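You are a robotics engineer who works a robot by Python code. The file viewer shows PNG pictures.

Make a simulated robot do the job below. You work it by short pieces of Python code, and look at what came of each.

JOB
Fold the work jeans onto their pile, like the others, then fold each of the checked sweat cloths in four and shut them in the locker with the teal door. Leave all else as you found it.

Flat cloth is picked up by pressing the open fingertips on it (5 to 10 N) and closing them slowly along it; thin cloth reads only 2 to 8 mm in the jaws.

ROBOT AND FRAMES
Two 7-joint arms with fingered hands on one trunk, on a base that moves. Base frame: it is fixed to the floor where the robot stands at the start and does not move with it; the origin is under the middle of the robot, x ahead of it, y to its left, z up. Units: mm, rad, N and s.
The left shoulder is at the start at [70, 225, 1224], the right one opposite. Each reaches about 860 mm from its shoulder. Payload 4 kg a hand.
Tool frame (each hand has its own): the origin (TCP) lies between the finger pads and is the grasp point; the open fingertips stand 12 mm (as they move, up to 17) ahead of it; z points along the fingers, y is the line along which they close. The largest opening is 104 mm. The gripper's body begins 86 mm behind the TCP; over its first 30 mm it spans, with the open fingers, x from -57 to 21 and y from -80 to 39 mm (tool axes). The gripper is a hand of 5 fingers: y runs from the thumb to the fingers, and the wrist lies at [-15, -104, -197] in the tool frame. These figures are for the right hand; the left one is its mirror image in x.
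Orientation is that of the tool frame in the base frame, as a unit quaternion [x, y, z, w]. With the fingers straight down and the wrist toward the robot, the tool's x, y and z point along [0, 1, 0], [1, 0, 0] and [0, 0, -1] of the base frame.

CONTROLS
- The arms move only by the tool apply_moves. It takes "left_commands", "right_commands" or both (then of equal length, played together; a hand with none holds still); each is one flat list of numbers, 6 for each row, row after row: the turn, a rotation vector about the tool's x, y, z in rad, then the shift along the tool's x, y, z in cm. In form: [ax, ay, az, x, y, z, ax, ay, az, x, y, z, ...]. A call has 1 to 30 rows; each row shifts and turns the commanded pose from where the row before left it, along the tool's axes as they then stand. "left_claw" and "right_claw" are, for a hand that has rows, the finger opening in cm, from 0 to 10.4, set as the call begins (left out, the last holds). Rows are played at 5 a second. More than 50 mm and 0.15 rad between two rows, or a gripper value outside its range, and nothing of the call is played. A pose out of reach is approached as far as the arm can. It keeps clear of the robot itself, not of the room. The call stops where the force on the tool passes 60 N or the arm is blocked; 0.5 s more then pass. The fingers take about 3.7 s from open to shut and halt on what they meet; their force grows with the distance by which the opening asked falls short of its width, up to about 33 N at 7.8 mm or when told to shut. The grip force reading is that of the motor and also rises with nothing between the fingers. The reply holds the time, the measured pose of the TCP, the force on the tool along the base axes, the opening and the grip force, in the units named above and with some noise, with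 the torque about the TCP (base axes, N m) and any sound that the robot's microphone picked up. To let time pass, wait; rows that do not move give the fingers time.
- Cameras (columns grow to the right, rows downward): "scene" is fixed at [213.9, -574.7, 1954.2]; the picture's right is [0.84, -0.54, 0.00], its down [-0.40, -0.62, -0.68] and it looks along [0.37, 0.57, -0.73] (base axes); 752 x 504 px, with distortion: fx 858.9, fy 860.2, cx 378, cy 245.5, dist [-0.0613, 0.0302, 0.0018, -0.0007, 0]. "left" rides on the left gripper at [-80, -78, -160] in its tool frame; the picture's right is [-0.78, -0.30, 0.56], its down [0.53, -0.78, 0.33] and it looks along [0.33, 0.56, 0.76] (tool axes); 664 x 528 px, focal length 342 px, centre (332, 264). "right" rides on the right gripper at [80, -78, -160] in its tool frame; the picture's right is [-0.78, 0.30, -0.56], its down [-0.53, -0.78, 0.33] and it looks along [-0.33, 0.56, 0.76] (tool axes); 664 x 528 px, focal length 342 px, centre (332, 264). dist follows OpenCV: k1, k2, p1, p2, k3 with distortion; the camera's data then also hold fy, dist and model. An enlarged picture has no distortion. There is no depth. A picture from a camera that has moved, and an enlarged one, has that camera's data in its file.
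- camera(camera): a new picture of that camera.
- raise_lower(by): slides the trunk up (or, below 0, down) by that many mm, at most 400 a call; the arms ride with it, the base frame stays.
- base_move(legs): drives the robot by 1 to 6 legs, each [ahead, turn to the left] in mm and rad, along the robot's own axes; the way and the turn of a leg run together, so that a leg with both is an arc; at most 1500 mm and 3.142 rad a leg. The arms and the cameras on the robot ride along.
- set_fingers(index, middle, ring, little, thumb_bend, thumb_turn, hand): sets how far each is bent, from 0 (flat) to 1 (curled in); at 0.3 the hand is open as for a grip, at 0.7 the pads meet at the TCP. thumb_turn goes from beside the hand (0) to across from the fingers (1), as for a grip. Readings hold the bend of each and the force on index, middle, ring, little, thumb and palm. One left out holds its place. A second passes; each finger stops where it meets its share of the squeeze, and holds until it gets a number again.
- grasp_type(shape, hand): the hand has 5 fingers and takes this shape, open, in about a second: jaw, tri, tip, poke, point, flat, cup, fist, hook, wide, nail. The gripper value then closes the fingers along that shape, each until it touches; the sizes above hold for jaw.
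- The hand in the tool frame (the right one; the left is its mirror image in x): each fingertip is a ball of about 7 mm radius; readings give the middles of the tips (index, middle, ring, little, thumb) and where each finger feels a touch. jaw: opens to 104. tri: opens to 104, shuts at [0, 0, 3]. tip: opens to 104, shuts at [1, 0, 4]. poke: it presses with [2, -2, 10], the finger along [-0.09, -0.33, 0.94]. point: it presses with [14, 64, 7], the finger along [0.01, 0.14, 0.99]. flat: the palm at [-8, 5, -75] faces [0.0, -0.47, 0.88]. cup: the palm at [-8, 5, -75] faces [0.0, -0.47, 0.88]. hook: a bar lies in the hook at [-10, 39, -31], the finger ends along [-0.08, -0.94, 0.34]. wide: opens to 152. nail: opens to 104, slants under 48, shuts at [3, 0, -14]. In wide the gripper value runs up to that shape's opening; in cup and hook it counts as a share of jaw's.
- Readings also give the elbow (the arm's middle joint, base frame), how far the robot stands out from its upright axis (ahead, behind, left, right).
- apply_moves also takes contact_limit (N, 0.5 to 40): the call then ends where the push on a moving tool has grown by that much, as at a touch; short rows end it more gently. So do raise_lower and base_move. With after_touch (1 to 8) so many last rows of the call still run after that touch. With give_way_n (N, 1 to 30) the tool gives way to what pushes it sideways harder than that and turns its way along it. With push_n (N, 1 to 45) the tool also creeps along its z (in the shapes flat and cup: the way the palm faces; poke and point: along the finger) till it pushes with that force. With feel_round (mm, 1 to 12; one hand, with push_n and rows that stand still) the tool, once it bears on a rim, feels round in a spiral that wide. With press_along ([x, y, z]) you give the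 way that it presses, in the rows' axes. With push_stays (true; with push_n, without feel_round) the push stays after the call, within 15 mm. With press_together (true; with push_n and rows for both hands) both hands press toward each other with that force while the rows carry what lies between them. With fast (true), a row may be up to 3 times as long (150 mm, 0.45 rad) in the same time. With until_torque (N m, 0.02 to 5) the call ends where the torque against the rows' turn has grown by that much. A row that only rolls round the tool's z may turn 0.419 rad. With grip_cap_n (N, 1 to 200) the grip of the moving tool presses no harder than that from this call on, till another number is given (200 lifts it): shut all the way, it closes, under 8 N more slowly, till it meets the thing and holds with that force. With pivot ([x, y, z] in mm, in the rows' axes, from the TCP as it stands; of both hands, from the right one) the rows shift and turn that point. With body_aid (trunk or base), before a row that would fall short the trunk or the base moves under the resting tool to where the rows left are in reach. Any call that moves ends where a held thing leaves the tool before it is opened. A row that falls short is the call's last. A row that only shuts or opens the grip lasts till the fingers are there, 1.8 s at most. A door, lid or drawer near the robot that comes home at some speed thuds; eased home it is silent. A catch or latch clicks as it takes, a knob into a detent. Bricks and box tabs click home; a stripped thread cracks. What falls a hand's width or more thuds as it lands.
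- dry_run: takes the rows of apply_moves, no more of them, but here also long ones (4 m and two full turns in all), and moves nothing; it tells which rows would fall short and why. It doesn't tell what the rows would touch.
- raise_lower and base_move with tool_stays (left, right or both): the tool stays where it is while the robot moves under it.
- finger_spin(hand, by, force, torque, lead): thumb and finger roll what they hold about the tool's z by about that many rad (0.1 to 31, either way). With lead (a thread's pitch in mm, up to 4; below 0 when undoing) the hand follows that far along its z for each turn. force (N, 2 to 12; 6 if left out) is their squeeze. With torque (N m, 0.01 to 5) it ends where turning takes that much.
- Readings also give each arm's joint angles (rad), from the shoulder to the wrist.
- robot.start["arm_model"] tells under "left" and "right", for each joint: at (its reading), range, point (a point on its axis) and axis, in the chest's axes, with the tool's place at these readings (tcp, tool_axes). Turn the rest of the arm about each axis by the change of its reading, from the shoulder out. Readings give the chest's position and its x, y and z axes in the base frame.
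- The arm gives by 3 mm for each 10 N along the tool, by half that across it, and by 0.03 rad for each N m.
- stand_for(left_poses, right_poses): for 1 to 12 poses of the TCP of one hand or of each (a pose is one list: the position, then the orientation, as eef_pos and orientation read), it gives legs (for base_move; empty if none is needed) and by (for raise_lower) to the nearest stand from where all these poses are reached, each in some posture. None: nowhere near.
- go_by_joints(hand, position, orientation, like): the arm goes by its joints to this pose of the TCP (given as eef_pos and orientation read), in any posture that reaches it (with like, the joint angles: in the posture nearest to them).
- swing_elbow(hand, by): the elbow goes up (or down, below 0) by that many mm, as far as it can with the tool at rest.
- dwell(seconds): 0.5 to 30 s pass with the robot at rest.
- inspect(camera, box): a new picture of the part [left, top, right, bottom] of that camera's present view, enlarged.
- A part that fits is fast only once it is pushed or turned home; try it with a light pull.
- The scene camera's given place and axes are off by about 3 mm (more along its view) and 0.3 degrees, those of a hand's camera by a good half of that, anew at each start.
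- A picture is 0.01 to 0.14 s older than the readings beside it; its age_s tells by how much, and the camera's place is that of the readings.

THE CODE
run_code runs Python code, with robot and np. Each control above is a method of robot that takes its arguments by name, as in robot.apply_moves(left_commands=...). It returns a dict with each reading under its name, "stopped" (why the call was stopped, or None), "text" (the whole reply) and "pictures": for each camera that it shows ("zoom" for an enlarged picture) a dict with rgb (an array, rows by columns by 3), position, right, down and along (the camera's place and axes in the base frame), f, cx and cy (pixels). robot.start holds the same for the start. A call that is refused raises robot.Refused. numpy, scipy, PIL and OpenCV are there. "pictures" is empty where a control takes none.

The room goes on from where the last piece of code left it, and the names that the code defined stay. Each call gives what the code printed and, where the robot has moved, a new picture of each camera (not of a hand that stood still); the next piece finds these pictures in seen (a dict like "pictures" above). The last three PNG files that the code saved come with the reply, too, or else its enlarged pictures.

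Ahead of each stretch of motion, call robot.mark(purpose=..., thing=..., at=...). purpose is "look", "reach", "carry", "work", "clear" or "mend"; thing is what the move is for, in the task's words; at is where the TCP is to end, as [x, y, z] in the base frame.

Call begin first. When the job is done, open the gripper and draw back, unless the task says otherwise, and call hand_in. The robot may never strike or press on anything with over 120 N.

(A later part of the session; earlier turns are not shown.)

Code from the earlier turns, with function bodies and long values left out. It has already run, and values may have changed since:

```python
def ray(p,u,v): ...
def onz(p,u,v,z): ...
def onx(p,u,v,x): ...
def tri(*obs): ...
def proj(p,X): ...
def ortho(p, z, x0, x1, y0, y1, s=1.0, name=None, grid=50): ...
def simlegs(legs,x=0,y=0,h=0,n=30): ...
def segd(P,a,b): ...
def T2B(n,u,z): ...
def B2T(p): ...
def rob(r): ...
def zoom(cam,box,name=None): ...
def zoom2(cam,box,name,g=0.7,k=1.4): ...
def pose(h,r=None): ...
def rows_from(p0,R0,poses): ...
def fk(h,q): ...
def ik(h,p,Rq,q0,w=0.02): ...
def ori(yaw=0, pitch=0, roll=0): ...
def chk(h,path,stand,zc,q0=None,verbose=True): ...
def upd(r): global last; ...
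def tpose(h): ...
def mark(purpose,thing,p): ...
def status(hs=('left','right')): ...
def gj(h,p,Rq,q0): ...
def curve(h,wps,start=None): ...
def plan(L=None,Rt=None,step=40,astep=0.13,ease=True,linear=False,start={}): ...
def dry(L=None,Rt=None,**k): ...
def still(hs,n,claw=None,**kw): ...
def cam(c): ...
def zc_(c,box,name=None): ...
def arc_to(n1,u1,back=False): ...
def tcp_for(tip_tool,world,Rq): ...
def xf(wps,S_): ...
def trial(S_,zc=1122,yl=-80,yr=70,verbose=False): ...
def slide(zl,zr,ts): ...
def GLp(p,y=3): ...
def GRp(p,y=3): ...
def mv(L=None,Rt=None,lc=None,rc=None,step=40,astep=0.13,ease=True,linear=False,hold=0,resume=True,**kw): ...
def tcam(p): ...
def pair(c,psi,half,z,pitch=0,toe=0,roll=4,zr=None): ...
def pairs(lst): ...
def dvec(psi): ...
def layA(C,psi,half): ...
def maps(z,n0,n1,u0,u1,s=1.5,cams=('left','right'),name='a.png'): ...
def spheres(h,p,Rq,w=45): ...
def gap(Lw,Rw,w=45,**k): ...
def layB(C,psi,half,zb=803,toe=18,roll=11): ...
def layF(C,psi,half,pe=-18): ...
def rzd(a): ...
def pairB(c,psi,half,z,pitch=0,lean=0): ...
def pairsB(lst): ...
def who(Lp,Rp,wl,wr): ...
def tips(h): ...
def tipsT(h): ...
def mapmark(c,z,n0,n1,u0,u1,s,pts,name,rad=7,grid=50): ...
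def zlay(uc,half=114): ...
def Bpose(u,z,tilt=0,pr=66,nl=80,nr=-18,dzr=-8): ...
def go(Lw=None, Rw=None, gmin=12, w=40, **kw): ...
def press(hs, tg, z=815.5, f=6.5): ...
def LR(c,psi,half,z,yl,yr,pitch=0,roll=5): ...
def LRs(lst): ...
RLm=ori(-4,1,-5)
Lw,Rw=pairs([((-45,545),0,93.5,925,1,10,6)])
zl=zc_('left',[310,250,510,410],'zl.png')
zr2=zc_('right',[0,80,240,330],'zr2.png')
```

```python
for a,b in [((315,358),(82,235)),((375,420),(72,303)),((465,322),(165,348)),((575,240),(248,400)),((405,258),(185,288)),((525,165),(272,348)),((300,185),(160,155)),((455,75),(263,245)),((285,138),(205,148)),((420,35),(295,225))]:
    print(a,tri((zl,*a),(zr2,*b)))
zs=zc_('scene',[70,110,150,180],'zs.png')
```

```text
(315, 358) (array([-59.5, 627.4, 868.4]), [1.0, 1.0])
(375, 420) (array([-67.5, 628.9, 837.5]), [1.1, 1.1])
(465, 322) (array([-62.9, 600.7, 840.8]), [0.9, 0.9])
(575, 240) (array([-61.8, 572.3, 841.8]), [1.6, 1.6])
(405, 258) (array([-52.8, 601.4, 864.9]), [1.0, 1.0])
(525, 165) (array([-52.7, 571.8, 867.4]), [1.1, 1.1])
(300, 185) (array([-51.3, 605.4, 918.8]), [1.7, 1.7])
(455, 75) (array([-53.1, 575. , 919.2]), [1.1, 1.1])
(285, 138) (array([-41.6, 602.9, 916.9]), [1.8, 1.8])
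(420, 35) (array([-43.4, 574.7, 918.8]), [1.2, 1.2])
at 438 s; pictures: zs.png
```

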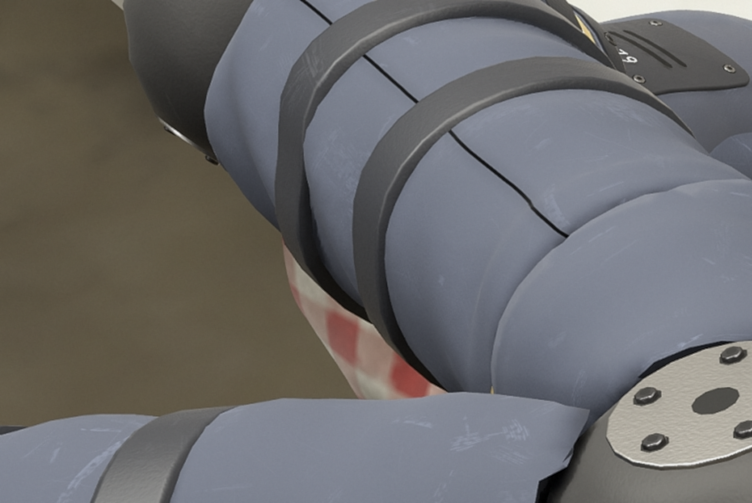

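```python
Lw,Rw=pairs([((15,545),0,93.5,925,-3,10,6),((75,545),0,93.5,885,-8,10,6),((125,545),0,93.5,832,-12,10,6)])
mark('mend','red sweat cloth',Rw[-1][0])
r=go(Lw,Rw,step=24,w=0)
pr,Rr_=tpose('right')
r=mv(Rt=[((pr[0]+7,pr[1],828),Rr_)],rc=26,step=2.5,hold=2)
r=go(None,[((138,446,862),ori(10,-6,6)),((100,410,880),ori(8,1,5))],rc=40,step=22)
status()
maps(806,-70,200,360,680,2.1,('left','right'),'a.png')
zr=zc_('right',[120,200,380,480],'zr.png')
```

```text
t 443.2 stopped None rob [-4.81431e+02  5.76045e+02 -2.00000e-03] zc 1124.6
  left [125.4 638.3 832.4] y [ 0.96 -0.17 -0.21] z [-0.22 -0.06 -0.97] F [ 0.9 -2.9  0.8] w 0.0 gf 32.7 [0.0, 0.0, 0.0, 0.0, 0.1, 0.0] q [ 1.4   0.48 -1.55  1.48  1.13 -1.14  0.95] elb [-111.  933. 1072.]
  right [ 99.3 410.5 881. ] y [0.99 0.13 0.01] z [ 0.    0.09 -1.  ] F [ 0.5  1.1 -1. ] w 39.9 gf 0.2 [0.0, 0.0, 0.0, 0.0, 0.0, 0.0] q [ 1.78  0.81 -2.    1.87  1.02 -0.85  1.22] elb [-176.  123. 1167.]
at 443 s; pictures: scene, right, left, a.png, zr.png
```

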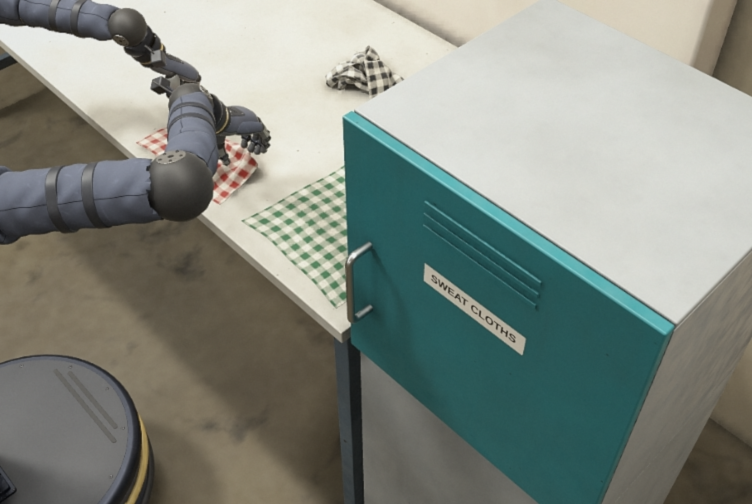

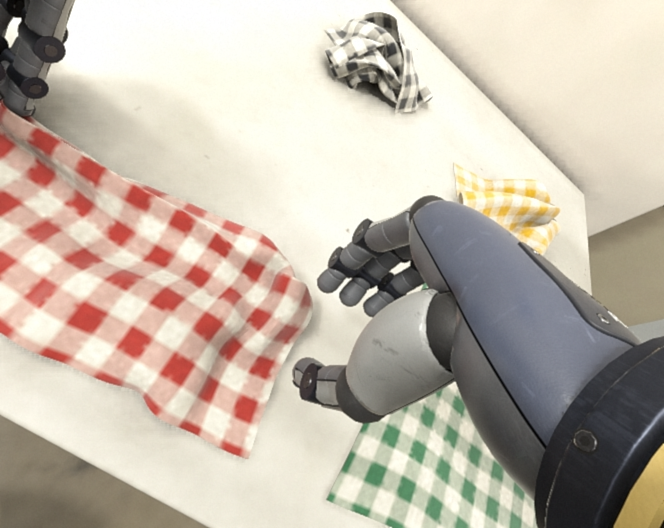

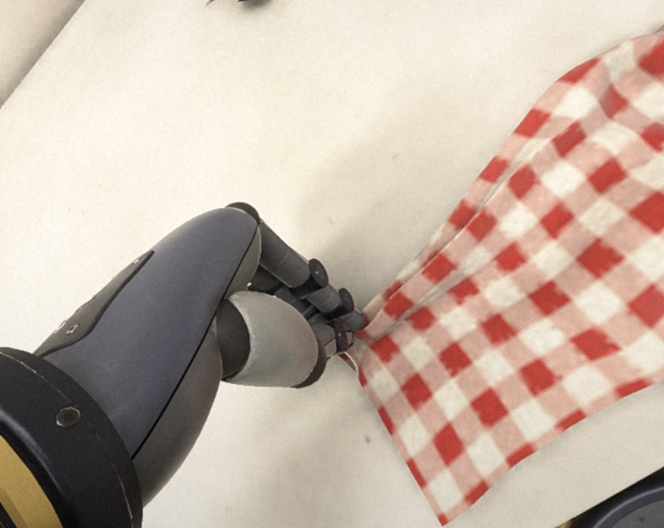

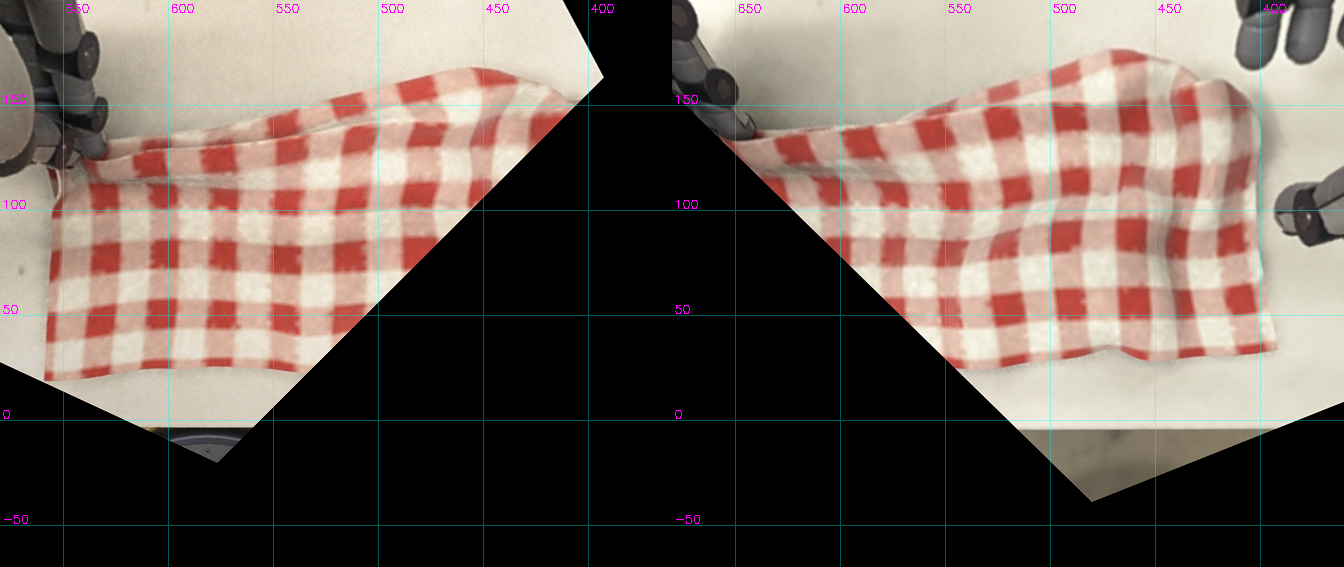

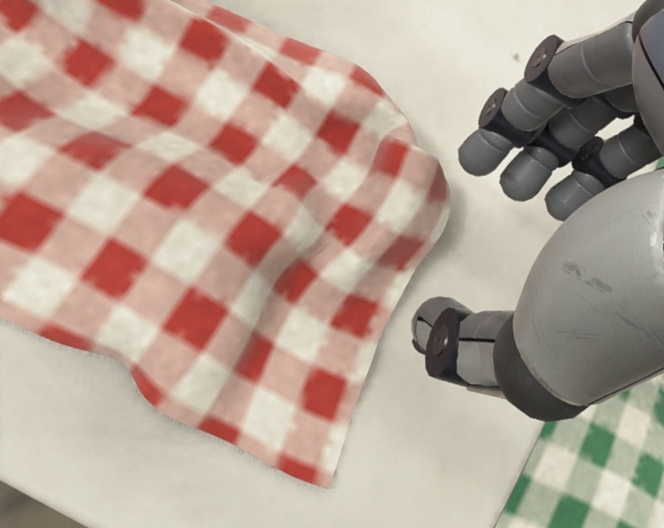

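```python
pl,Rl=tpose('left')
mark('mend','red sweat cloth',(52,637,850))
r=mv([((pl[0]+8,pl[1],828),Rl)],lc=26,step=2.5,hold=2)
RLc=ori(-5,1,-4);RRc=ori(8,1,4)
r=go([((136,642,862),ori(-8,-6,-6)),((75,650,872),RLc)],[((88,410,878),RRc),((72,412,872),RRc)],lc=33,rc=33,step=22)
status()
maps(805,-40,200,360,700,2.1,('left','right'),'a.png')
zs=zc_('scene',[120,100,280,220],'zs.png')
```

```text
t 446.3 stopped None rob [-4.81431e+02  5.76045e+02 -2.00000e-03] zc 1124.2
  left [ 75.  649.6 872.9] y [ 1.   -0.09  0.02] z [ 0.01 -0.07 -1.  ] F [ 2.6 -1.9 -1.1] w 33.8 gf 0.0 [0.0, 0.1, 0.0, 0.0, 0.0, 0.0] q [ 1.42  0.64 -1.57  1.92  0.8  -1.25  1.34] elb [-135.  981. 1083.]
  right [ 72.5 411.  872.4] y [0.99 0.14 0.01] z [ 0.    0.07 -1.  ] F [-0.2  0.5 -1.1] w 32.3 gf 0.0 [0.0, 0.1, 0.0, 0.1, 0.0, 0.1] q [ 1.77  0.85 -2.01  1.98  0.93 -0.9   1.3 ] elb [-183.  115. 1162.]
at 446 s; pictures: scene, right, left, a.png, zs.png
```

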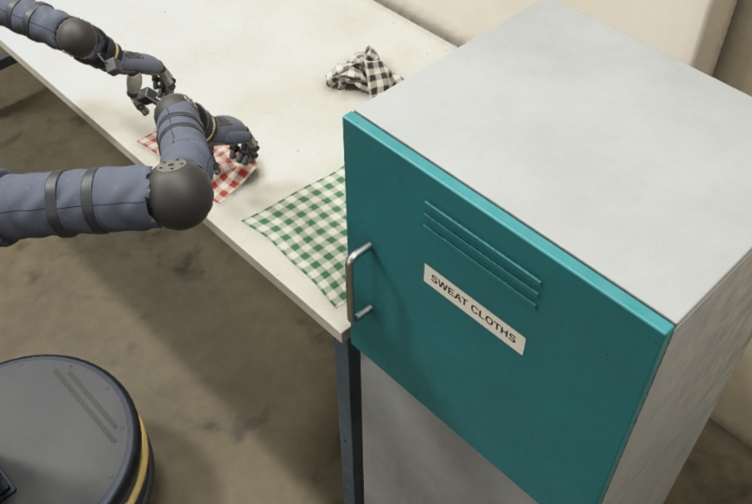

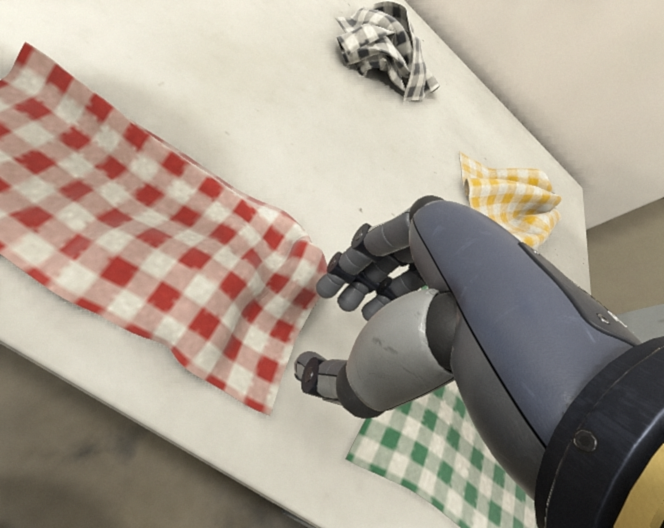

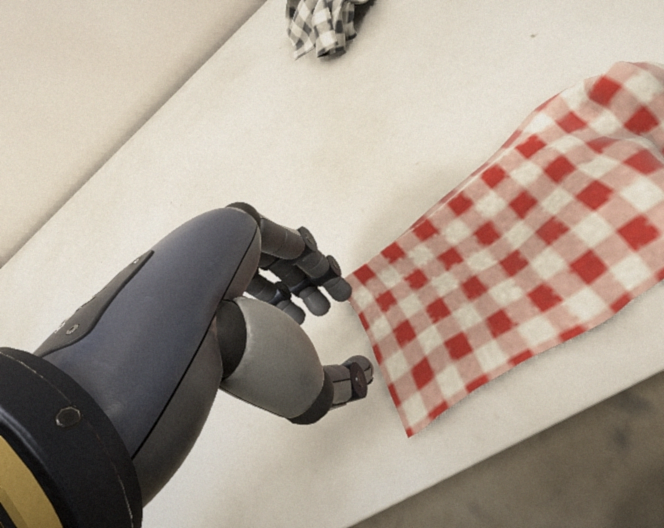

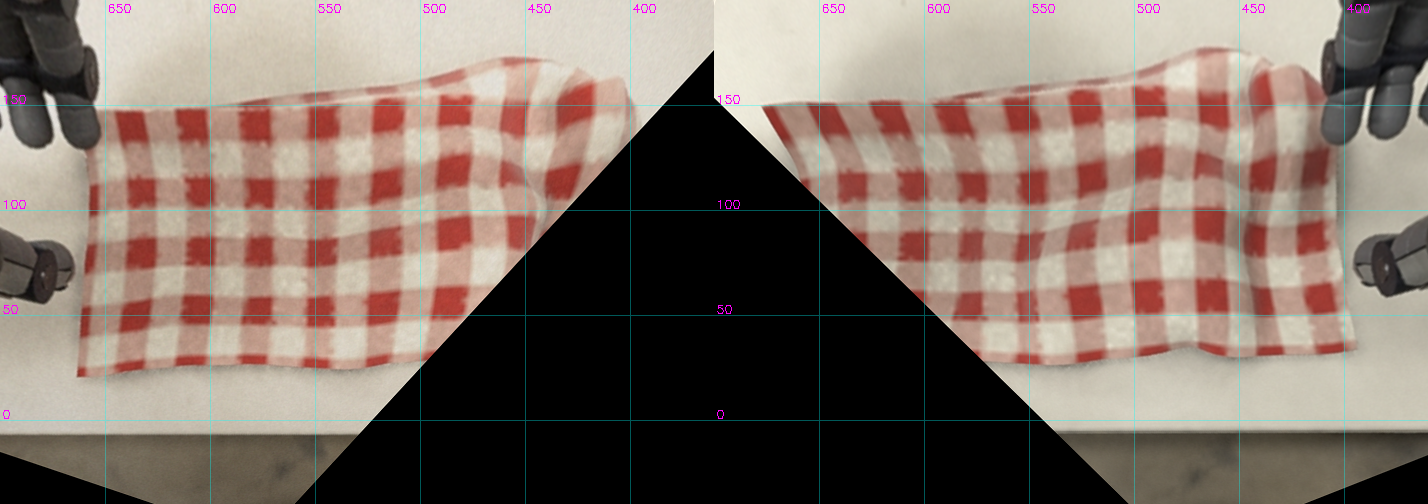

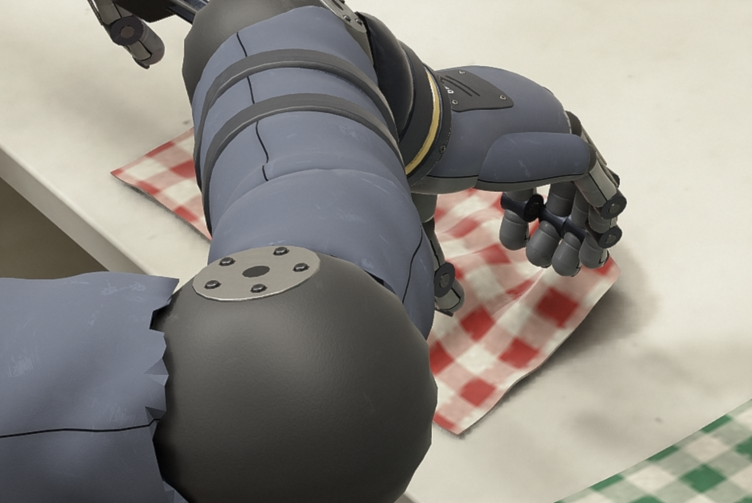

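```python
pL=(54,640);pR=(66,420)
mark('reach','red sweat cloth',(*pR,813))
r=go([((*pL,838),RLc)],[((*pR,838),RRc)],step=18)
r=press(['left','right'],{'left':(pL,RLc),'right':(pR,RRc)})
status()
r=still(['left','right'],8,claw=0,push_n=6.5)
z1=zc_('left',[230,230,480,440],'z1.png');z2=zc_('right',[200,230,450,440],'z2.png')
Lw,Rw=pairs([((58,530),2,110,870,0,7,4),((40,530),0,112,980,0,7,4),((-20,530),0,112.5,1075,0,7,4)])
mark('work','red sweat cloth',Rw[-1][0])
r=go(Lw,Rw,step=30,w=0)
status()
zs=zc_('scene',[20,0,280,220],'zs.png')
```

```text
t 449.5 stopped None rob [-4.81431e+02  5.76045e+02 -2.00000e-03] zc 1126.4
  left [ 53.5 640.3 814. ] y [ 1.   -0.09  0.02] z [ 0.01 -0.07 -1.  ] F [2.7 0.2 5.1] w 32.9 gf 0.0 [0.1, 0.0, 0.0, 0.0, 0.0, 0.1] q [ 1.31  0.61 -1.64  1.93  0.64 -1.22  1.44] elb [-138.  974. 1053.]
  right [ 66.1 420.5 812.9] y [0.99 0.14 0.02] z [ 0.01  0.07 -1.  ] F [-1.7 -0.7  6.4] w 33.2 gf 0.0 [0.1, 0.0, 0.0, 0.0, 0.1, 0.1] q [ 1.62  0.8  -2.02  1.94  0.74 -0.86  1.43] elb [-170.  126. 1129.]
t 456.1 stopped None rob [-4.81431e+02  5.76045e+02 -2.00000e-03] zc 1123.7
  left [ -18.1  641.2 1071.8] y [ 0.99 -0.12 -0.  ] z [-0.01 -0.06 -1.  ] F [ 0.9 -0.7  1.1] w 0.0 gf 32.9 [0.0, 0.0, 0.1, 0.1, 0.0, 0.0] q [ 1.78  0.63 -1.29  2.13  1.3  -1.64  1.37] elb [-138.  980. 1186.]
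  right [ -19.6  416.3 1071.3] y [ 0.99  0.13 -0.  ] z [-0.01  0.07 -1.  ] F [-1.   0.7 -0.5] w 0.0 gf 32.6 [0.0, 0.0, 0.1, 0.0, 0.0, 0.0] q [ 2.2   0.96 -1.77  2.2   1.49 -1.28  1.18] elb [-245.   91. 1241.]
at 456 s; pictures: scene, right, left, z1.png, z2.png, zs.png
```

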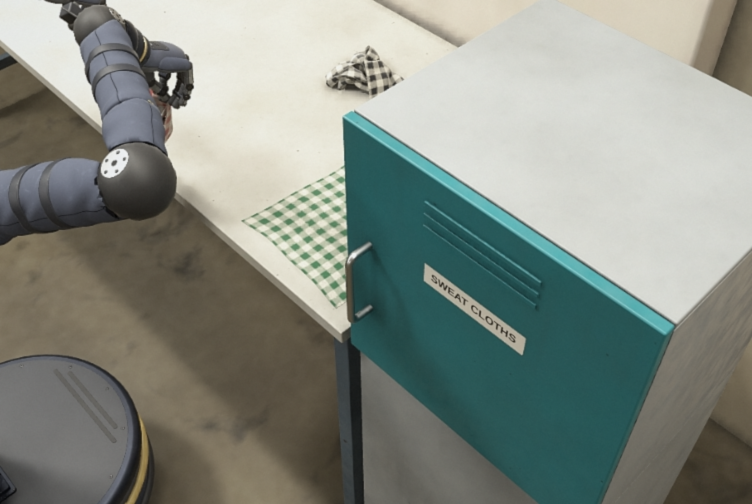

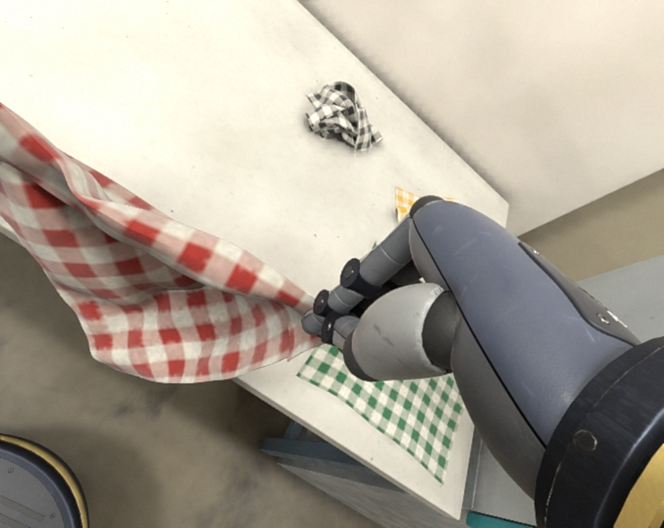

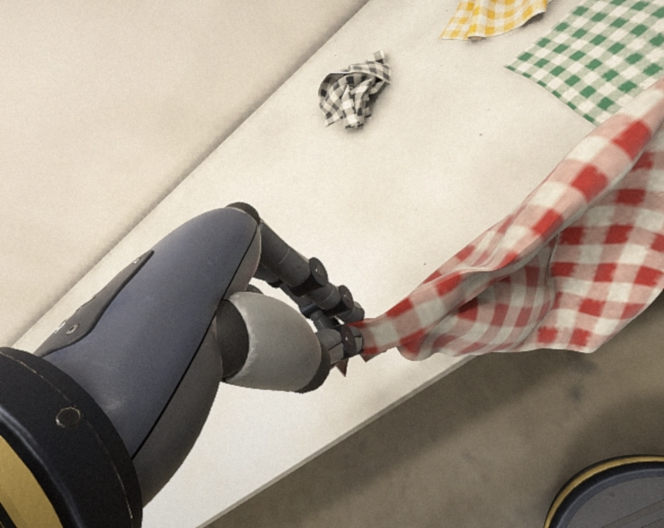

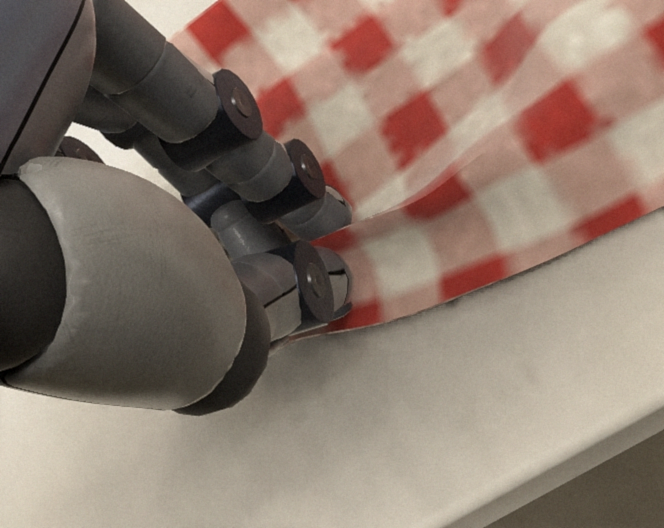

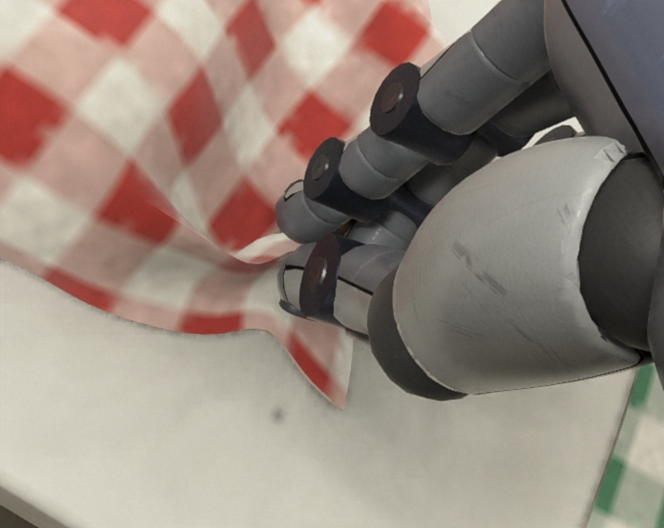

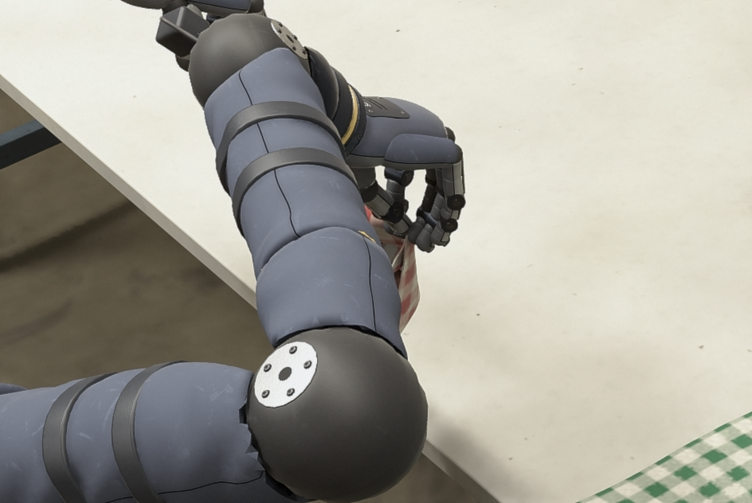

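```python
zl=zc_('left',[320,130,664,400],'zl.png');zr=zc_('right',[0,120,360,410],'zr.png');zr2=zc_('right',[230,250,400,390],'zr2.png')
print(tipsT('right').round(1),tipsT('left').round(1))
```

```text
[[ -22.8  423.5 1068.6]
 [ -14.5  405.6 1065. ]
 [ -16.3  388.9 1069.1]
 [ -12.7  372.8 1080.2]
 [ -18.3  415.2 1072.3]] [[ -12.3  633.1 1067.3]
 [ -10.9  648.8 1066.8]
 [ -14.9  668.9 1070.3]
 [ -10.   684.8 1080.8]
 [ -25.2  641.  1068.8]]
at 458 s; pictures: zl.png, zr.png, zr2.png
```

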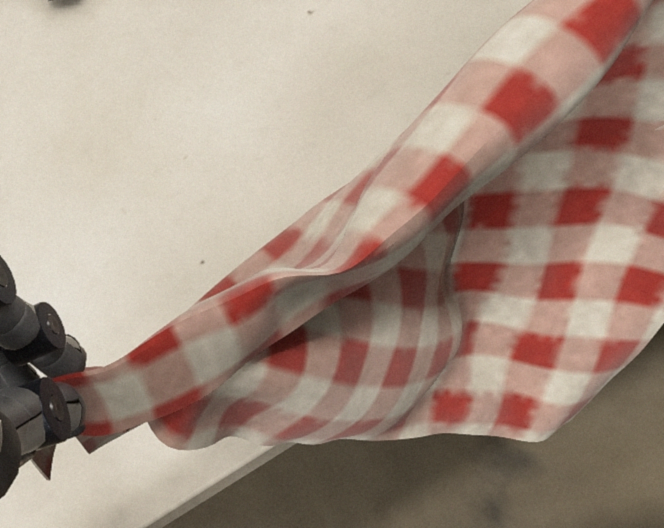

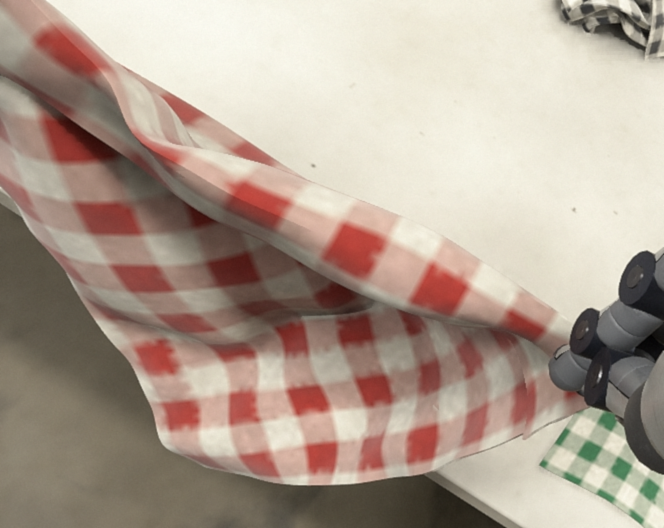

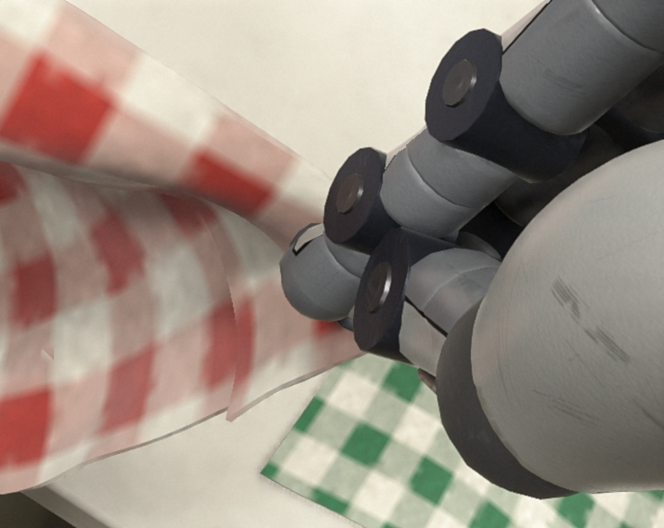

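```python
Lw,Rw=pairs([((110,555),0,112,1070,2,7,4),((175,565),0,112,1010,4,7,4),((130,565),0,112,920,0,7,4),((55,565),0,112,862,-14,7,4),((80,565),0,112,824,-14,7,4)])
mark('mend','red sweat cloth',Rw[-1][0])
r=go(Lw,Rw,step=30,w=0)
pl,Rl=tpose('left');pr,Rr_=tpose('right')
r=mv([((pl[0]+1,pl[1],825),Rl)],lc=30,step=2.5,hold=4)
r=go([((82,678,865),ori(-6,-6,-4)),((76,655,875),RLc),((70,625,875),RLc)],[((81,452,825),Rr_),((82,420,826),ori(7,-8,4)),((82,386,826),ori(7,-4,4))],lc=33,step=18)
status()
maps(805,-20,260,360,740,2.0,('left','right'),'a.png')
zl=zc_('left',[250,200,560,480],'zl.png')
```

```text
t 465.8 stopped None rob [-4.81431e+02  5.76045e+02 -2.00000e-03] zc 1123.8
  left [ 70.1 625.  875. ] y [ 1.   -0.09  0.02] z [ 0.01 -0.07 -1.  ] F [ 0.9 -0.8  1.4] w 34.0 gf 0.0 [0.1, 0.0, 0.0, 0.1, 0.0, 0.0] q [ 1.4   0.56 -1.54  1.91  0.78 -1.32  1.36] elb [-124.  960. 1074.]
  right [ 82.  386.2 826.1] y [ 0.99  0.12 -0.07] z [-0.08  0.06 -1.  ] F [-0.9  1.8 -0.1] w 0.0 gf 32.5 [0.0, 0.0, 0.0, 0.0, 0.0, 0.0] q [ 1.69  0.84 -2.03  1.85  1.   -0.83  1.19] elb [-179.  116. 1142.]
at 466 s; pictures: scene, right, left, a.png, zl.png
```

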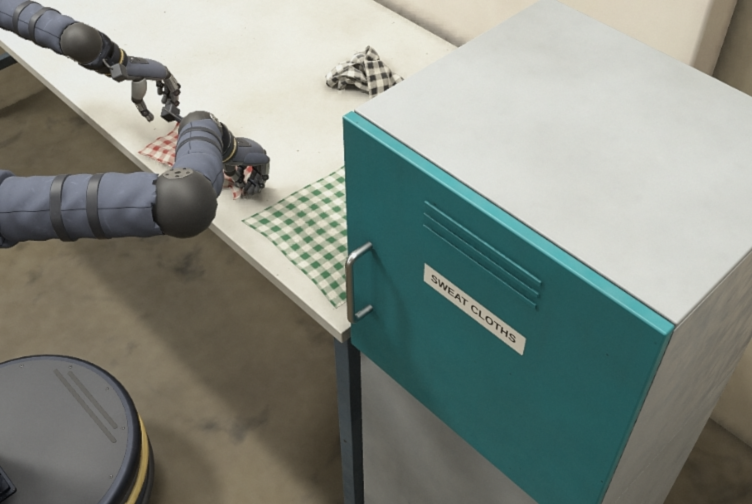

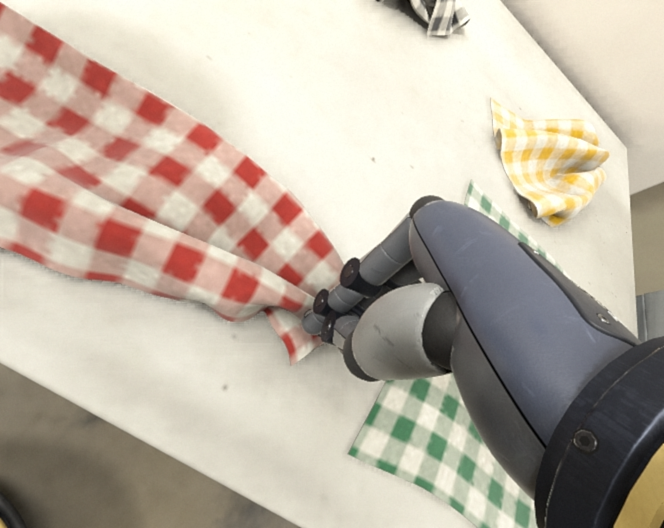

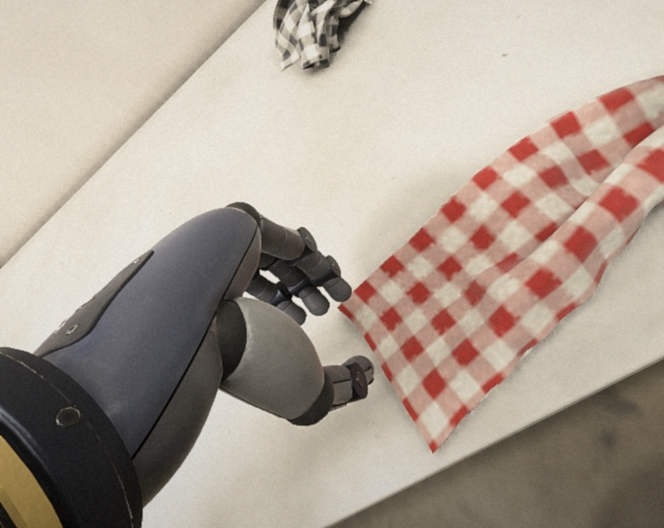

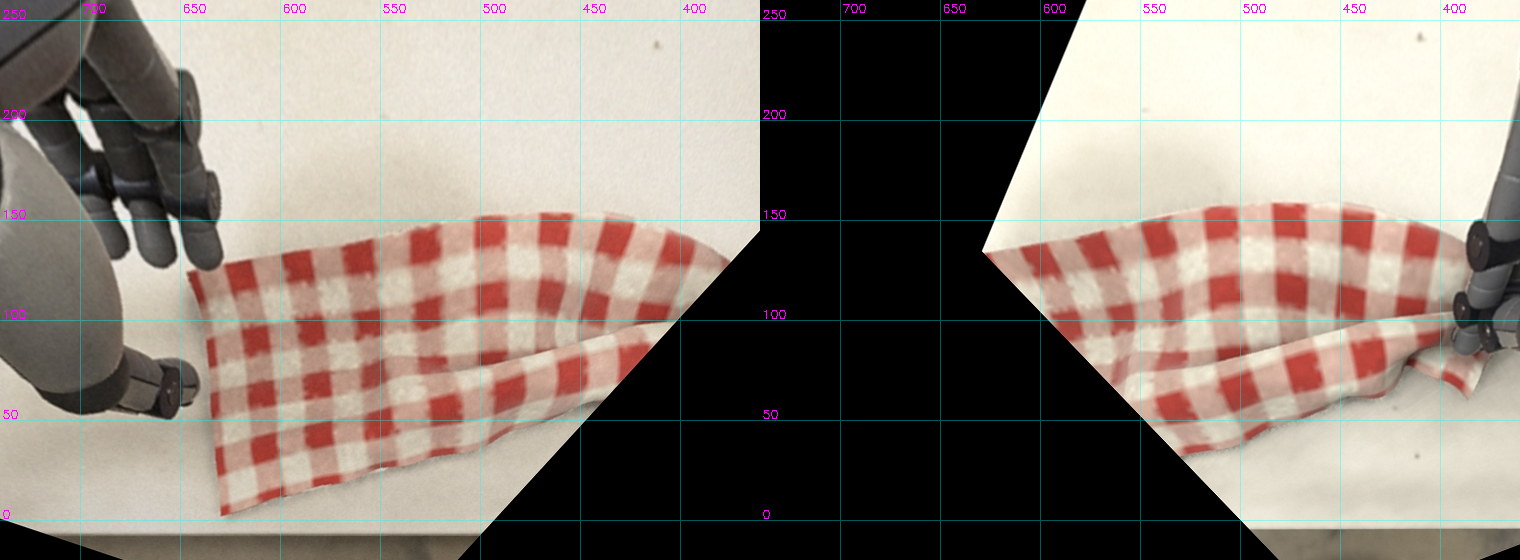

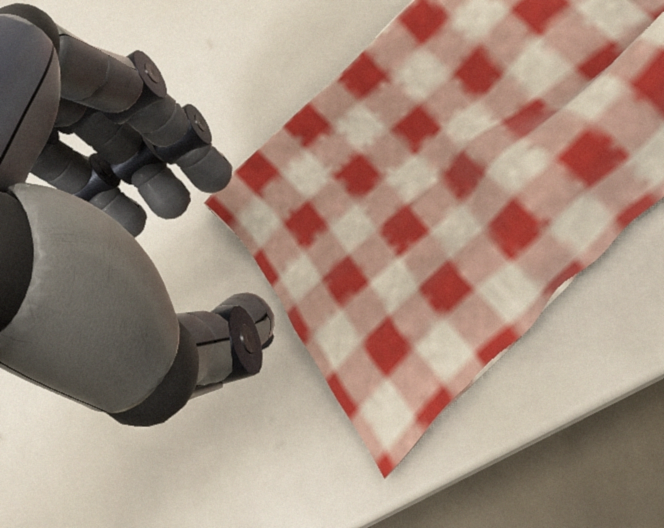

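```python
RLc=ori(4,1,-4);pL=(41,612)
mark('mend','red sweat cloth',(*pL,813))
r=go([((*pL,836),RLc)],None,step=18)
r=press(['left'],{'left':(pL,RLc)})
z0=zc_('left',[230,230,480,440],'z0.png')
r=still(['left'],8,claw=0,push_n=6.5)
r=mv([((pL[0]+2,pL[1],836),ori(2,10,-4))],step=8)
status()
z1=zc_('left',[260,230,510,440],'z1.png');zs=zc_('scene',[120,110,210,180],'zs.png')
```

```text
t 473.6 stopped None rob [-4.81431e+02  5.76045e+02 -2.00000e-03] zc 1123.6
  left [ 42.8 612.6 833.9] y [0.98 0.04 0.18] z [ 0.18 -0.06 -0.98] F [ 0.8 -2.4 -1.8] w 0.0 gf 33.5 [0.0, 0.0, 0.1, 0.0, 0.1, 0.0] q [ 1.28  0.51 -1.64  2.02  0.42 -1.48  1.67] elb [-123.  943. 1038.]
  right [ 82.1 386.2 826.3] y [ 0.99  0.12 -0.07] z [-0.08  0.06 -1.  ] F [-0.6  2.  -0.1] w 0.0 gf 33.4 [0.0, 0.0, 0.0, 0.0, 0.1, 0.0] q [ 1.69  0.84 -2.03  1.85  1.   -0.83  1.19] elb [-179.  116. 1143.]
at 474 s; pictures: scene, left, z0.png, z1.png, zs.png
```

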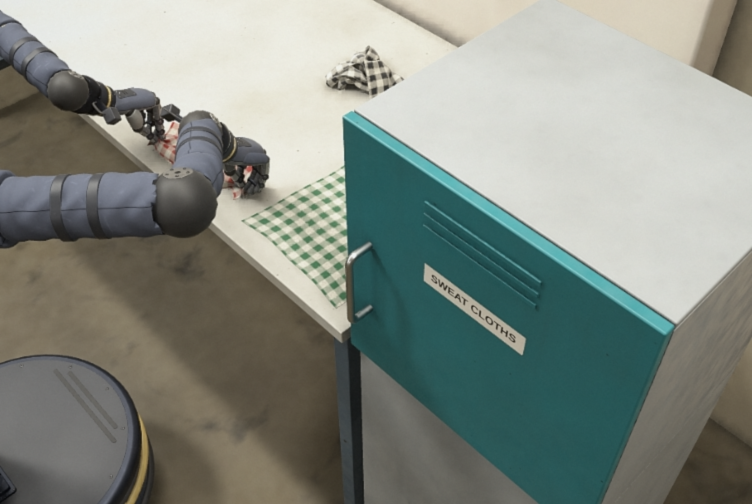

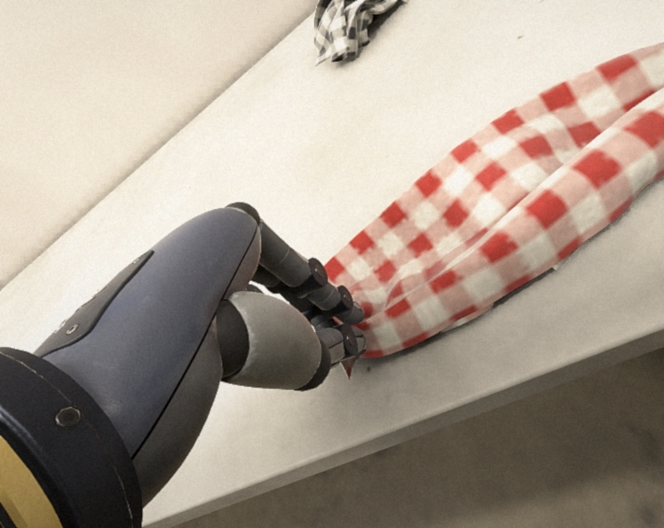

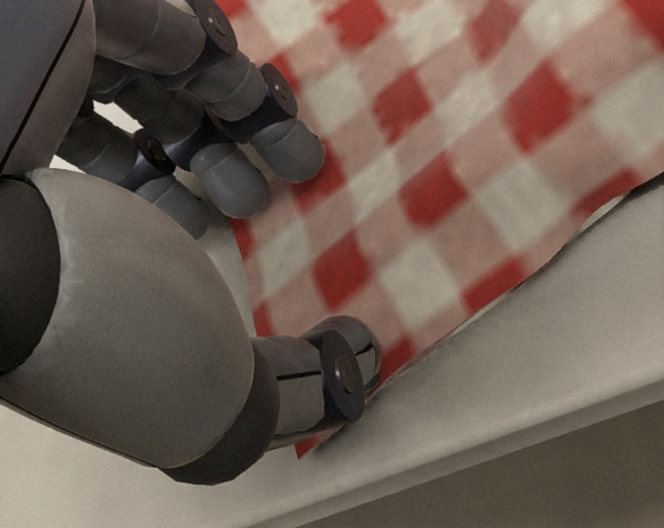

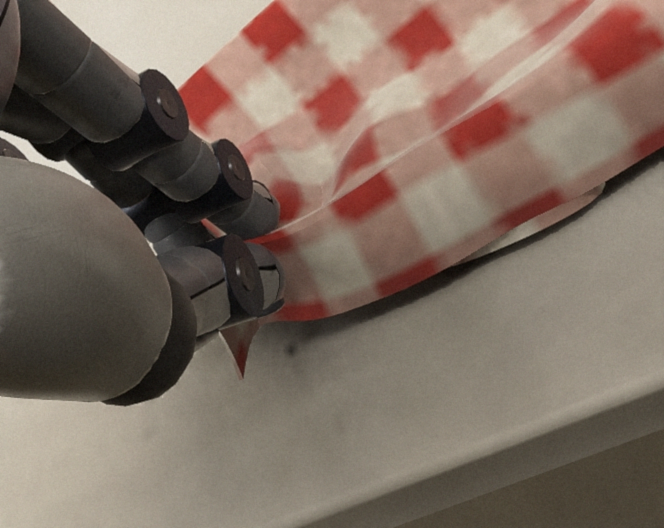

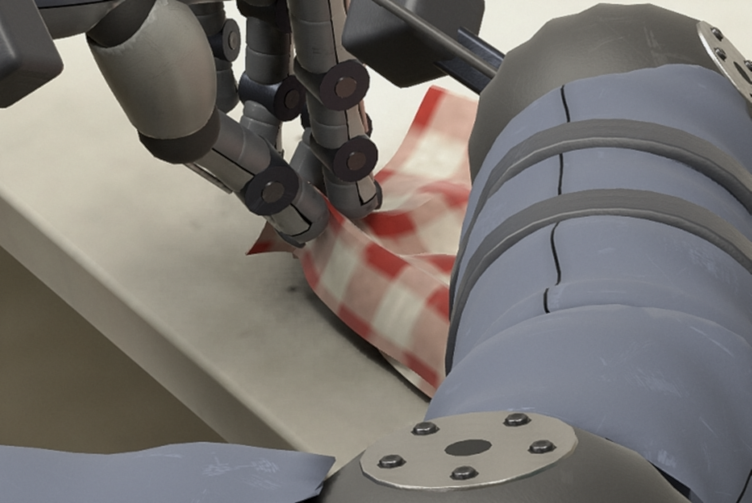

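```python
r=go([((48,600,895),ori(0,10,-4))],None,step=15)
status(['left'])
z1=zc_('left',[300,200,600,450],'z1.png');zs=zc_('scene',[115,90,205,180],'zs.png');zr=zc_('right',[0,0,250,300],'zr.png')
```

```text
t 475.2 stopped None rob [-4.81431e+02  5.76045e+02 -2.00000e-03] zc 1123.6
  left [ 47.8 599.  894.7] y [ 0.99 -0.    0.17] z [ 0.17 -0.07 -0.98] F [ 0.6 -0.9  0. ] w 0.0 gf 32.9 [0.0, 0.0, 0.1, 0.0, 0.0, 0.1] q [ 1.39  0.49 -1.55  2.04  0.58 -1.51  1.59] elb [-113.  938. 1070.]
at 475 s; pictures: scene, left, z1.png, zs.png, zr.png
```

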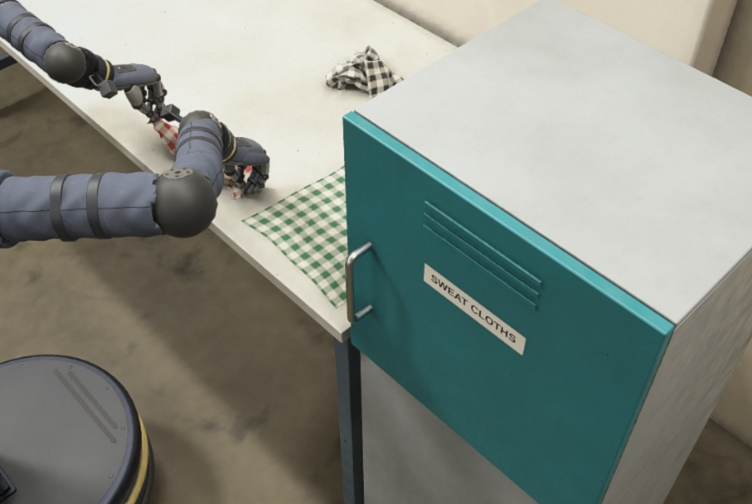

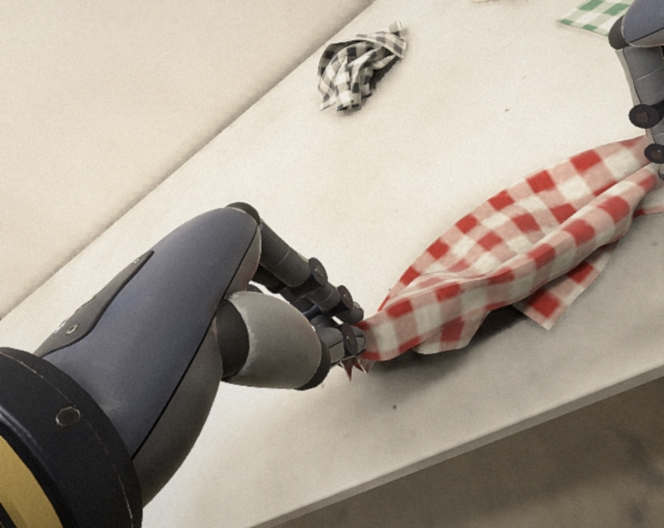

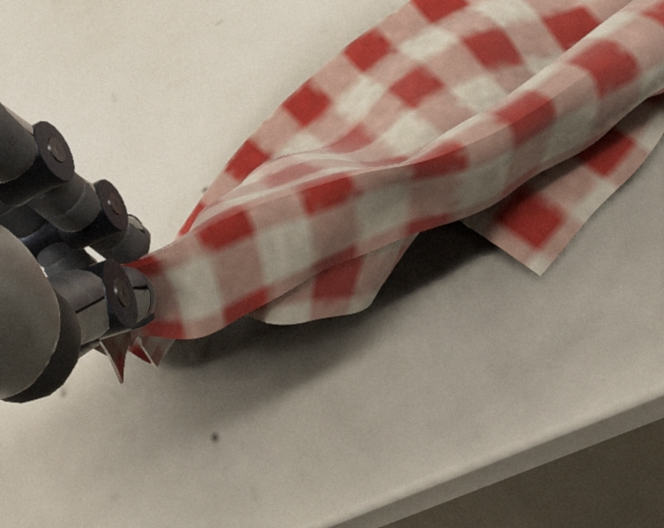

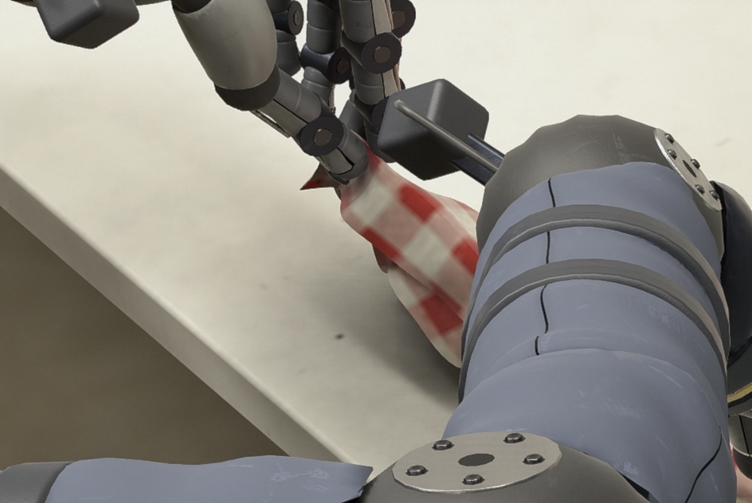

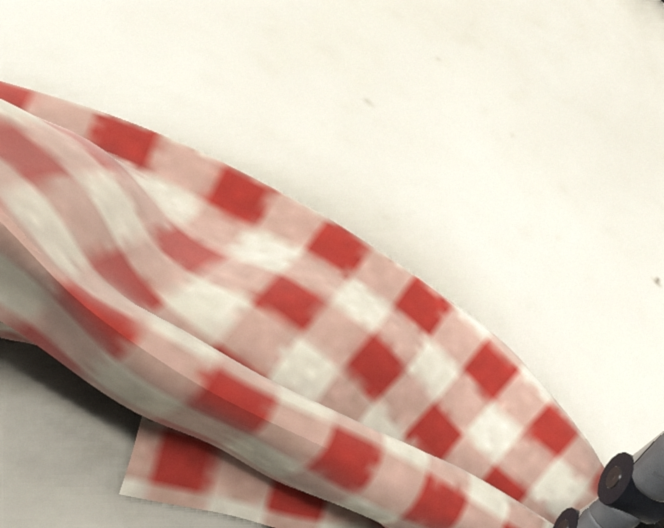

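```python
RL1=ori(-2,14,-4)
mark('mend','red sweat cloth',(110,560,880))
r=go([((42,612,860),ori(0,12,-4)),((30,628,828),RL1)],[((78,388,826),tpose('right')[1]),((72,388,826),tpose('right')[1])],step=16)
r=mv(Rt=[((68,388,827),tpose('right')[1])],rc=28,step=2,hold=3)
Rw=[((75,392,865),ori(14,0,5)),((115,470,885),ori(50,1,8)),((125,560,875),ori(76,1,11))]
r=go(None,Rw,rc=34,step=28,astep=0.14)
status()
maps(806,-20,200,500,720,3.0,('left','right'),'a.png')
zr=zc_('right',[120,150,400,400],'zr.png')
```

```text
t 482.2 stopped None rob [-4.81431e+02  5.76045e+02 -2.00000e-03] zc 1122.8
  left [ 30.4 628.5 828.2] y [ 0.97 -0.04  0.25] z [ 0.24 -0.08 -0.97] F [ 1.9 -0.6 -0.6] w 0.0 gf 32.4 [0.0, 0.1, 0.0, 0.0, 0.0, 0.1] q [ 1.26  0.6  -1.69  2.12  0.29 -1.41  1.67] elb [-140.  969. 1034.]
  right [124.5 559.4 875.2] y [0.24 0.97 0.02] z [-0.18  0.06 -0.98] F [-1.   0.7 -0.4] w 34.5 gf 0.0 [0.0, 0.0, 0.0, 0.0, 0.0, 0.0] q [ 1.5   0.35 -1.63  1.07  2.13 -1.05 -0.74] elb [ -96.  255. 1098.]
at 482 s; pictures: scene, right, left, a.png, zr.png
```

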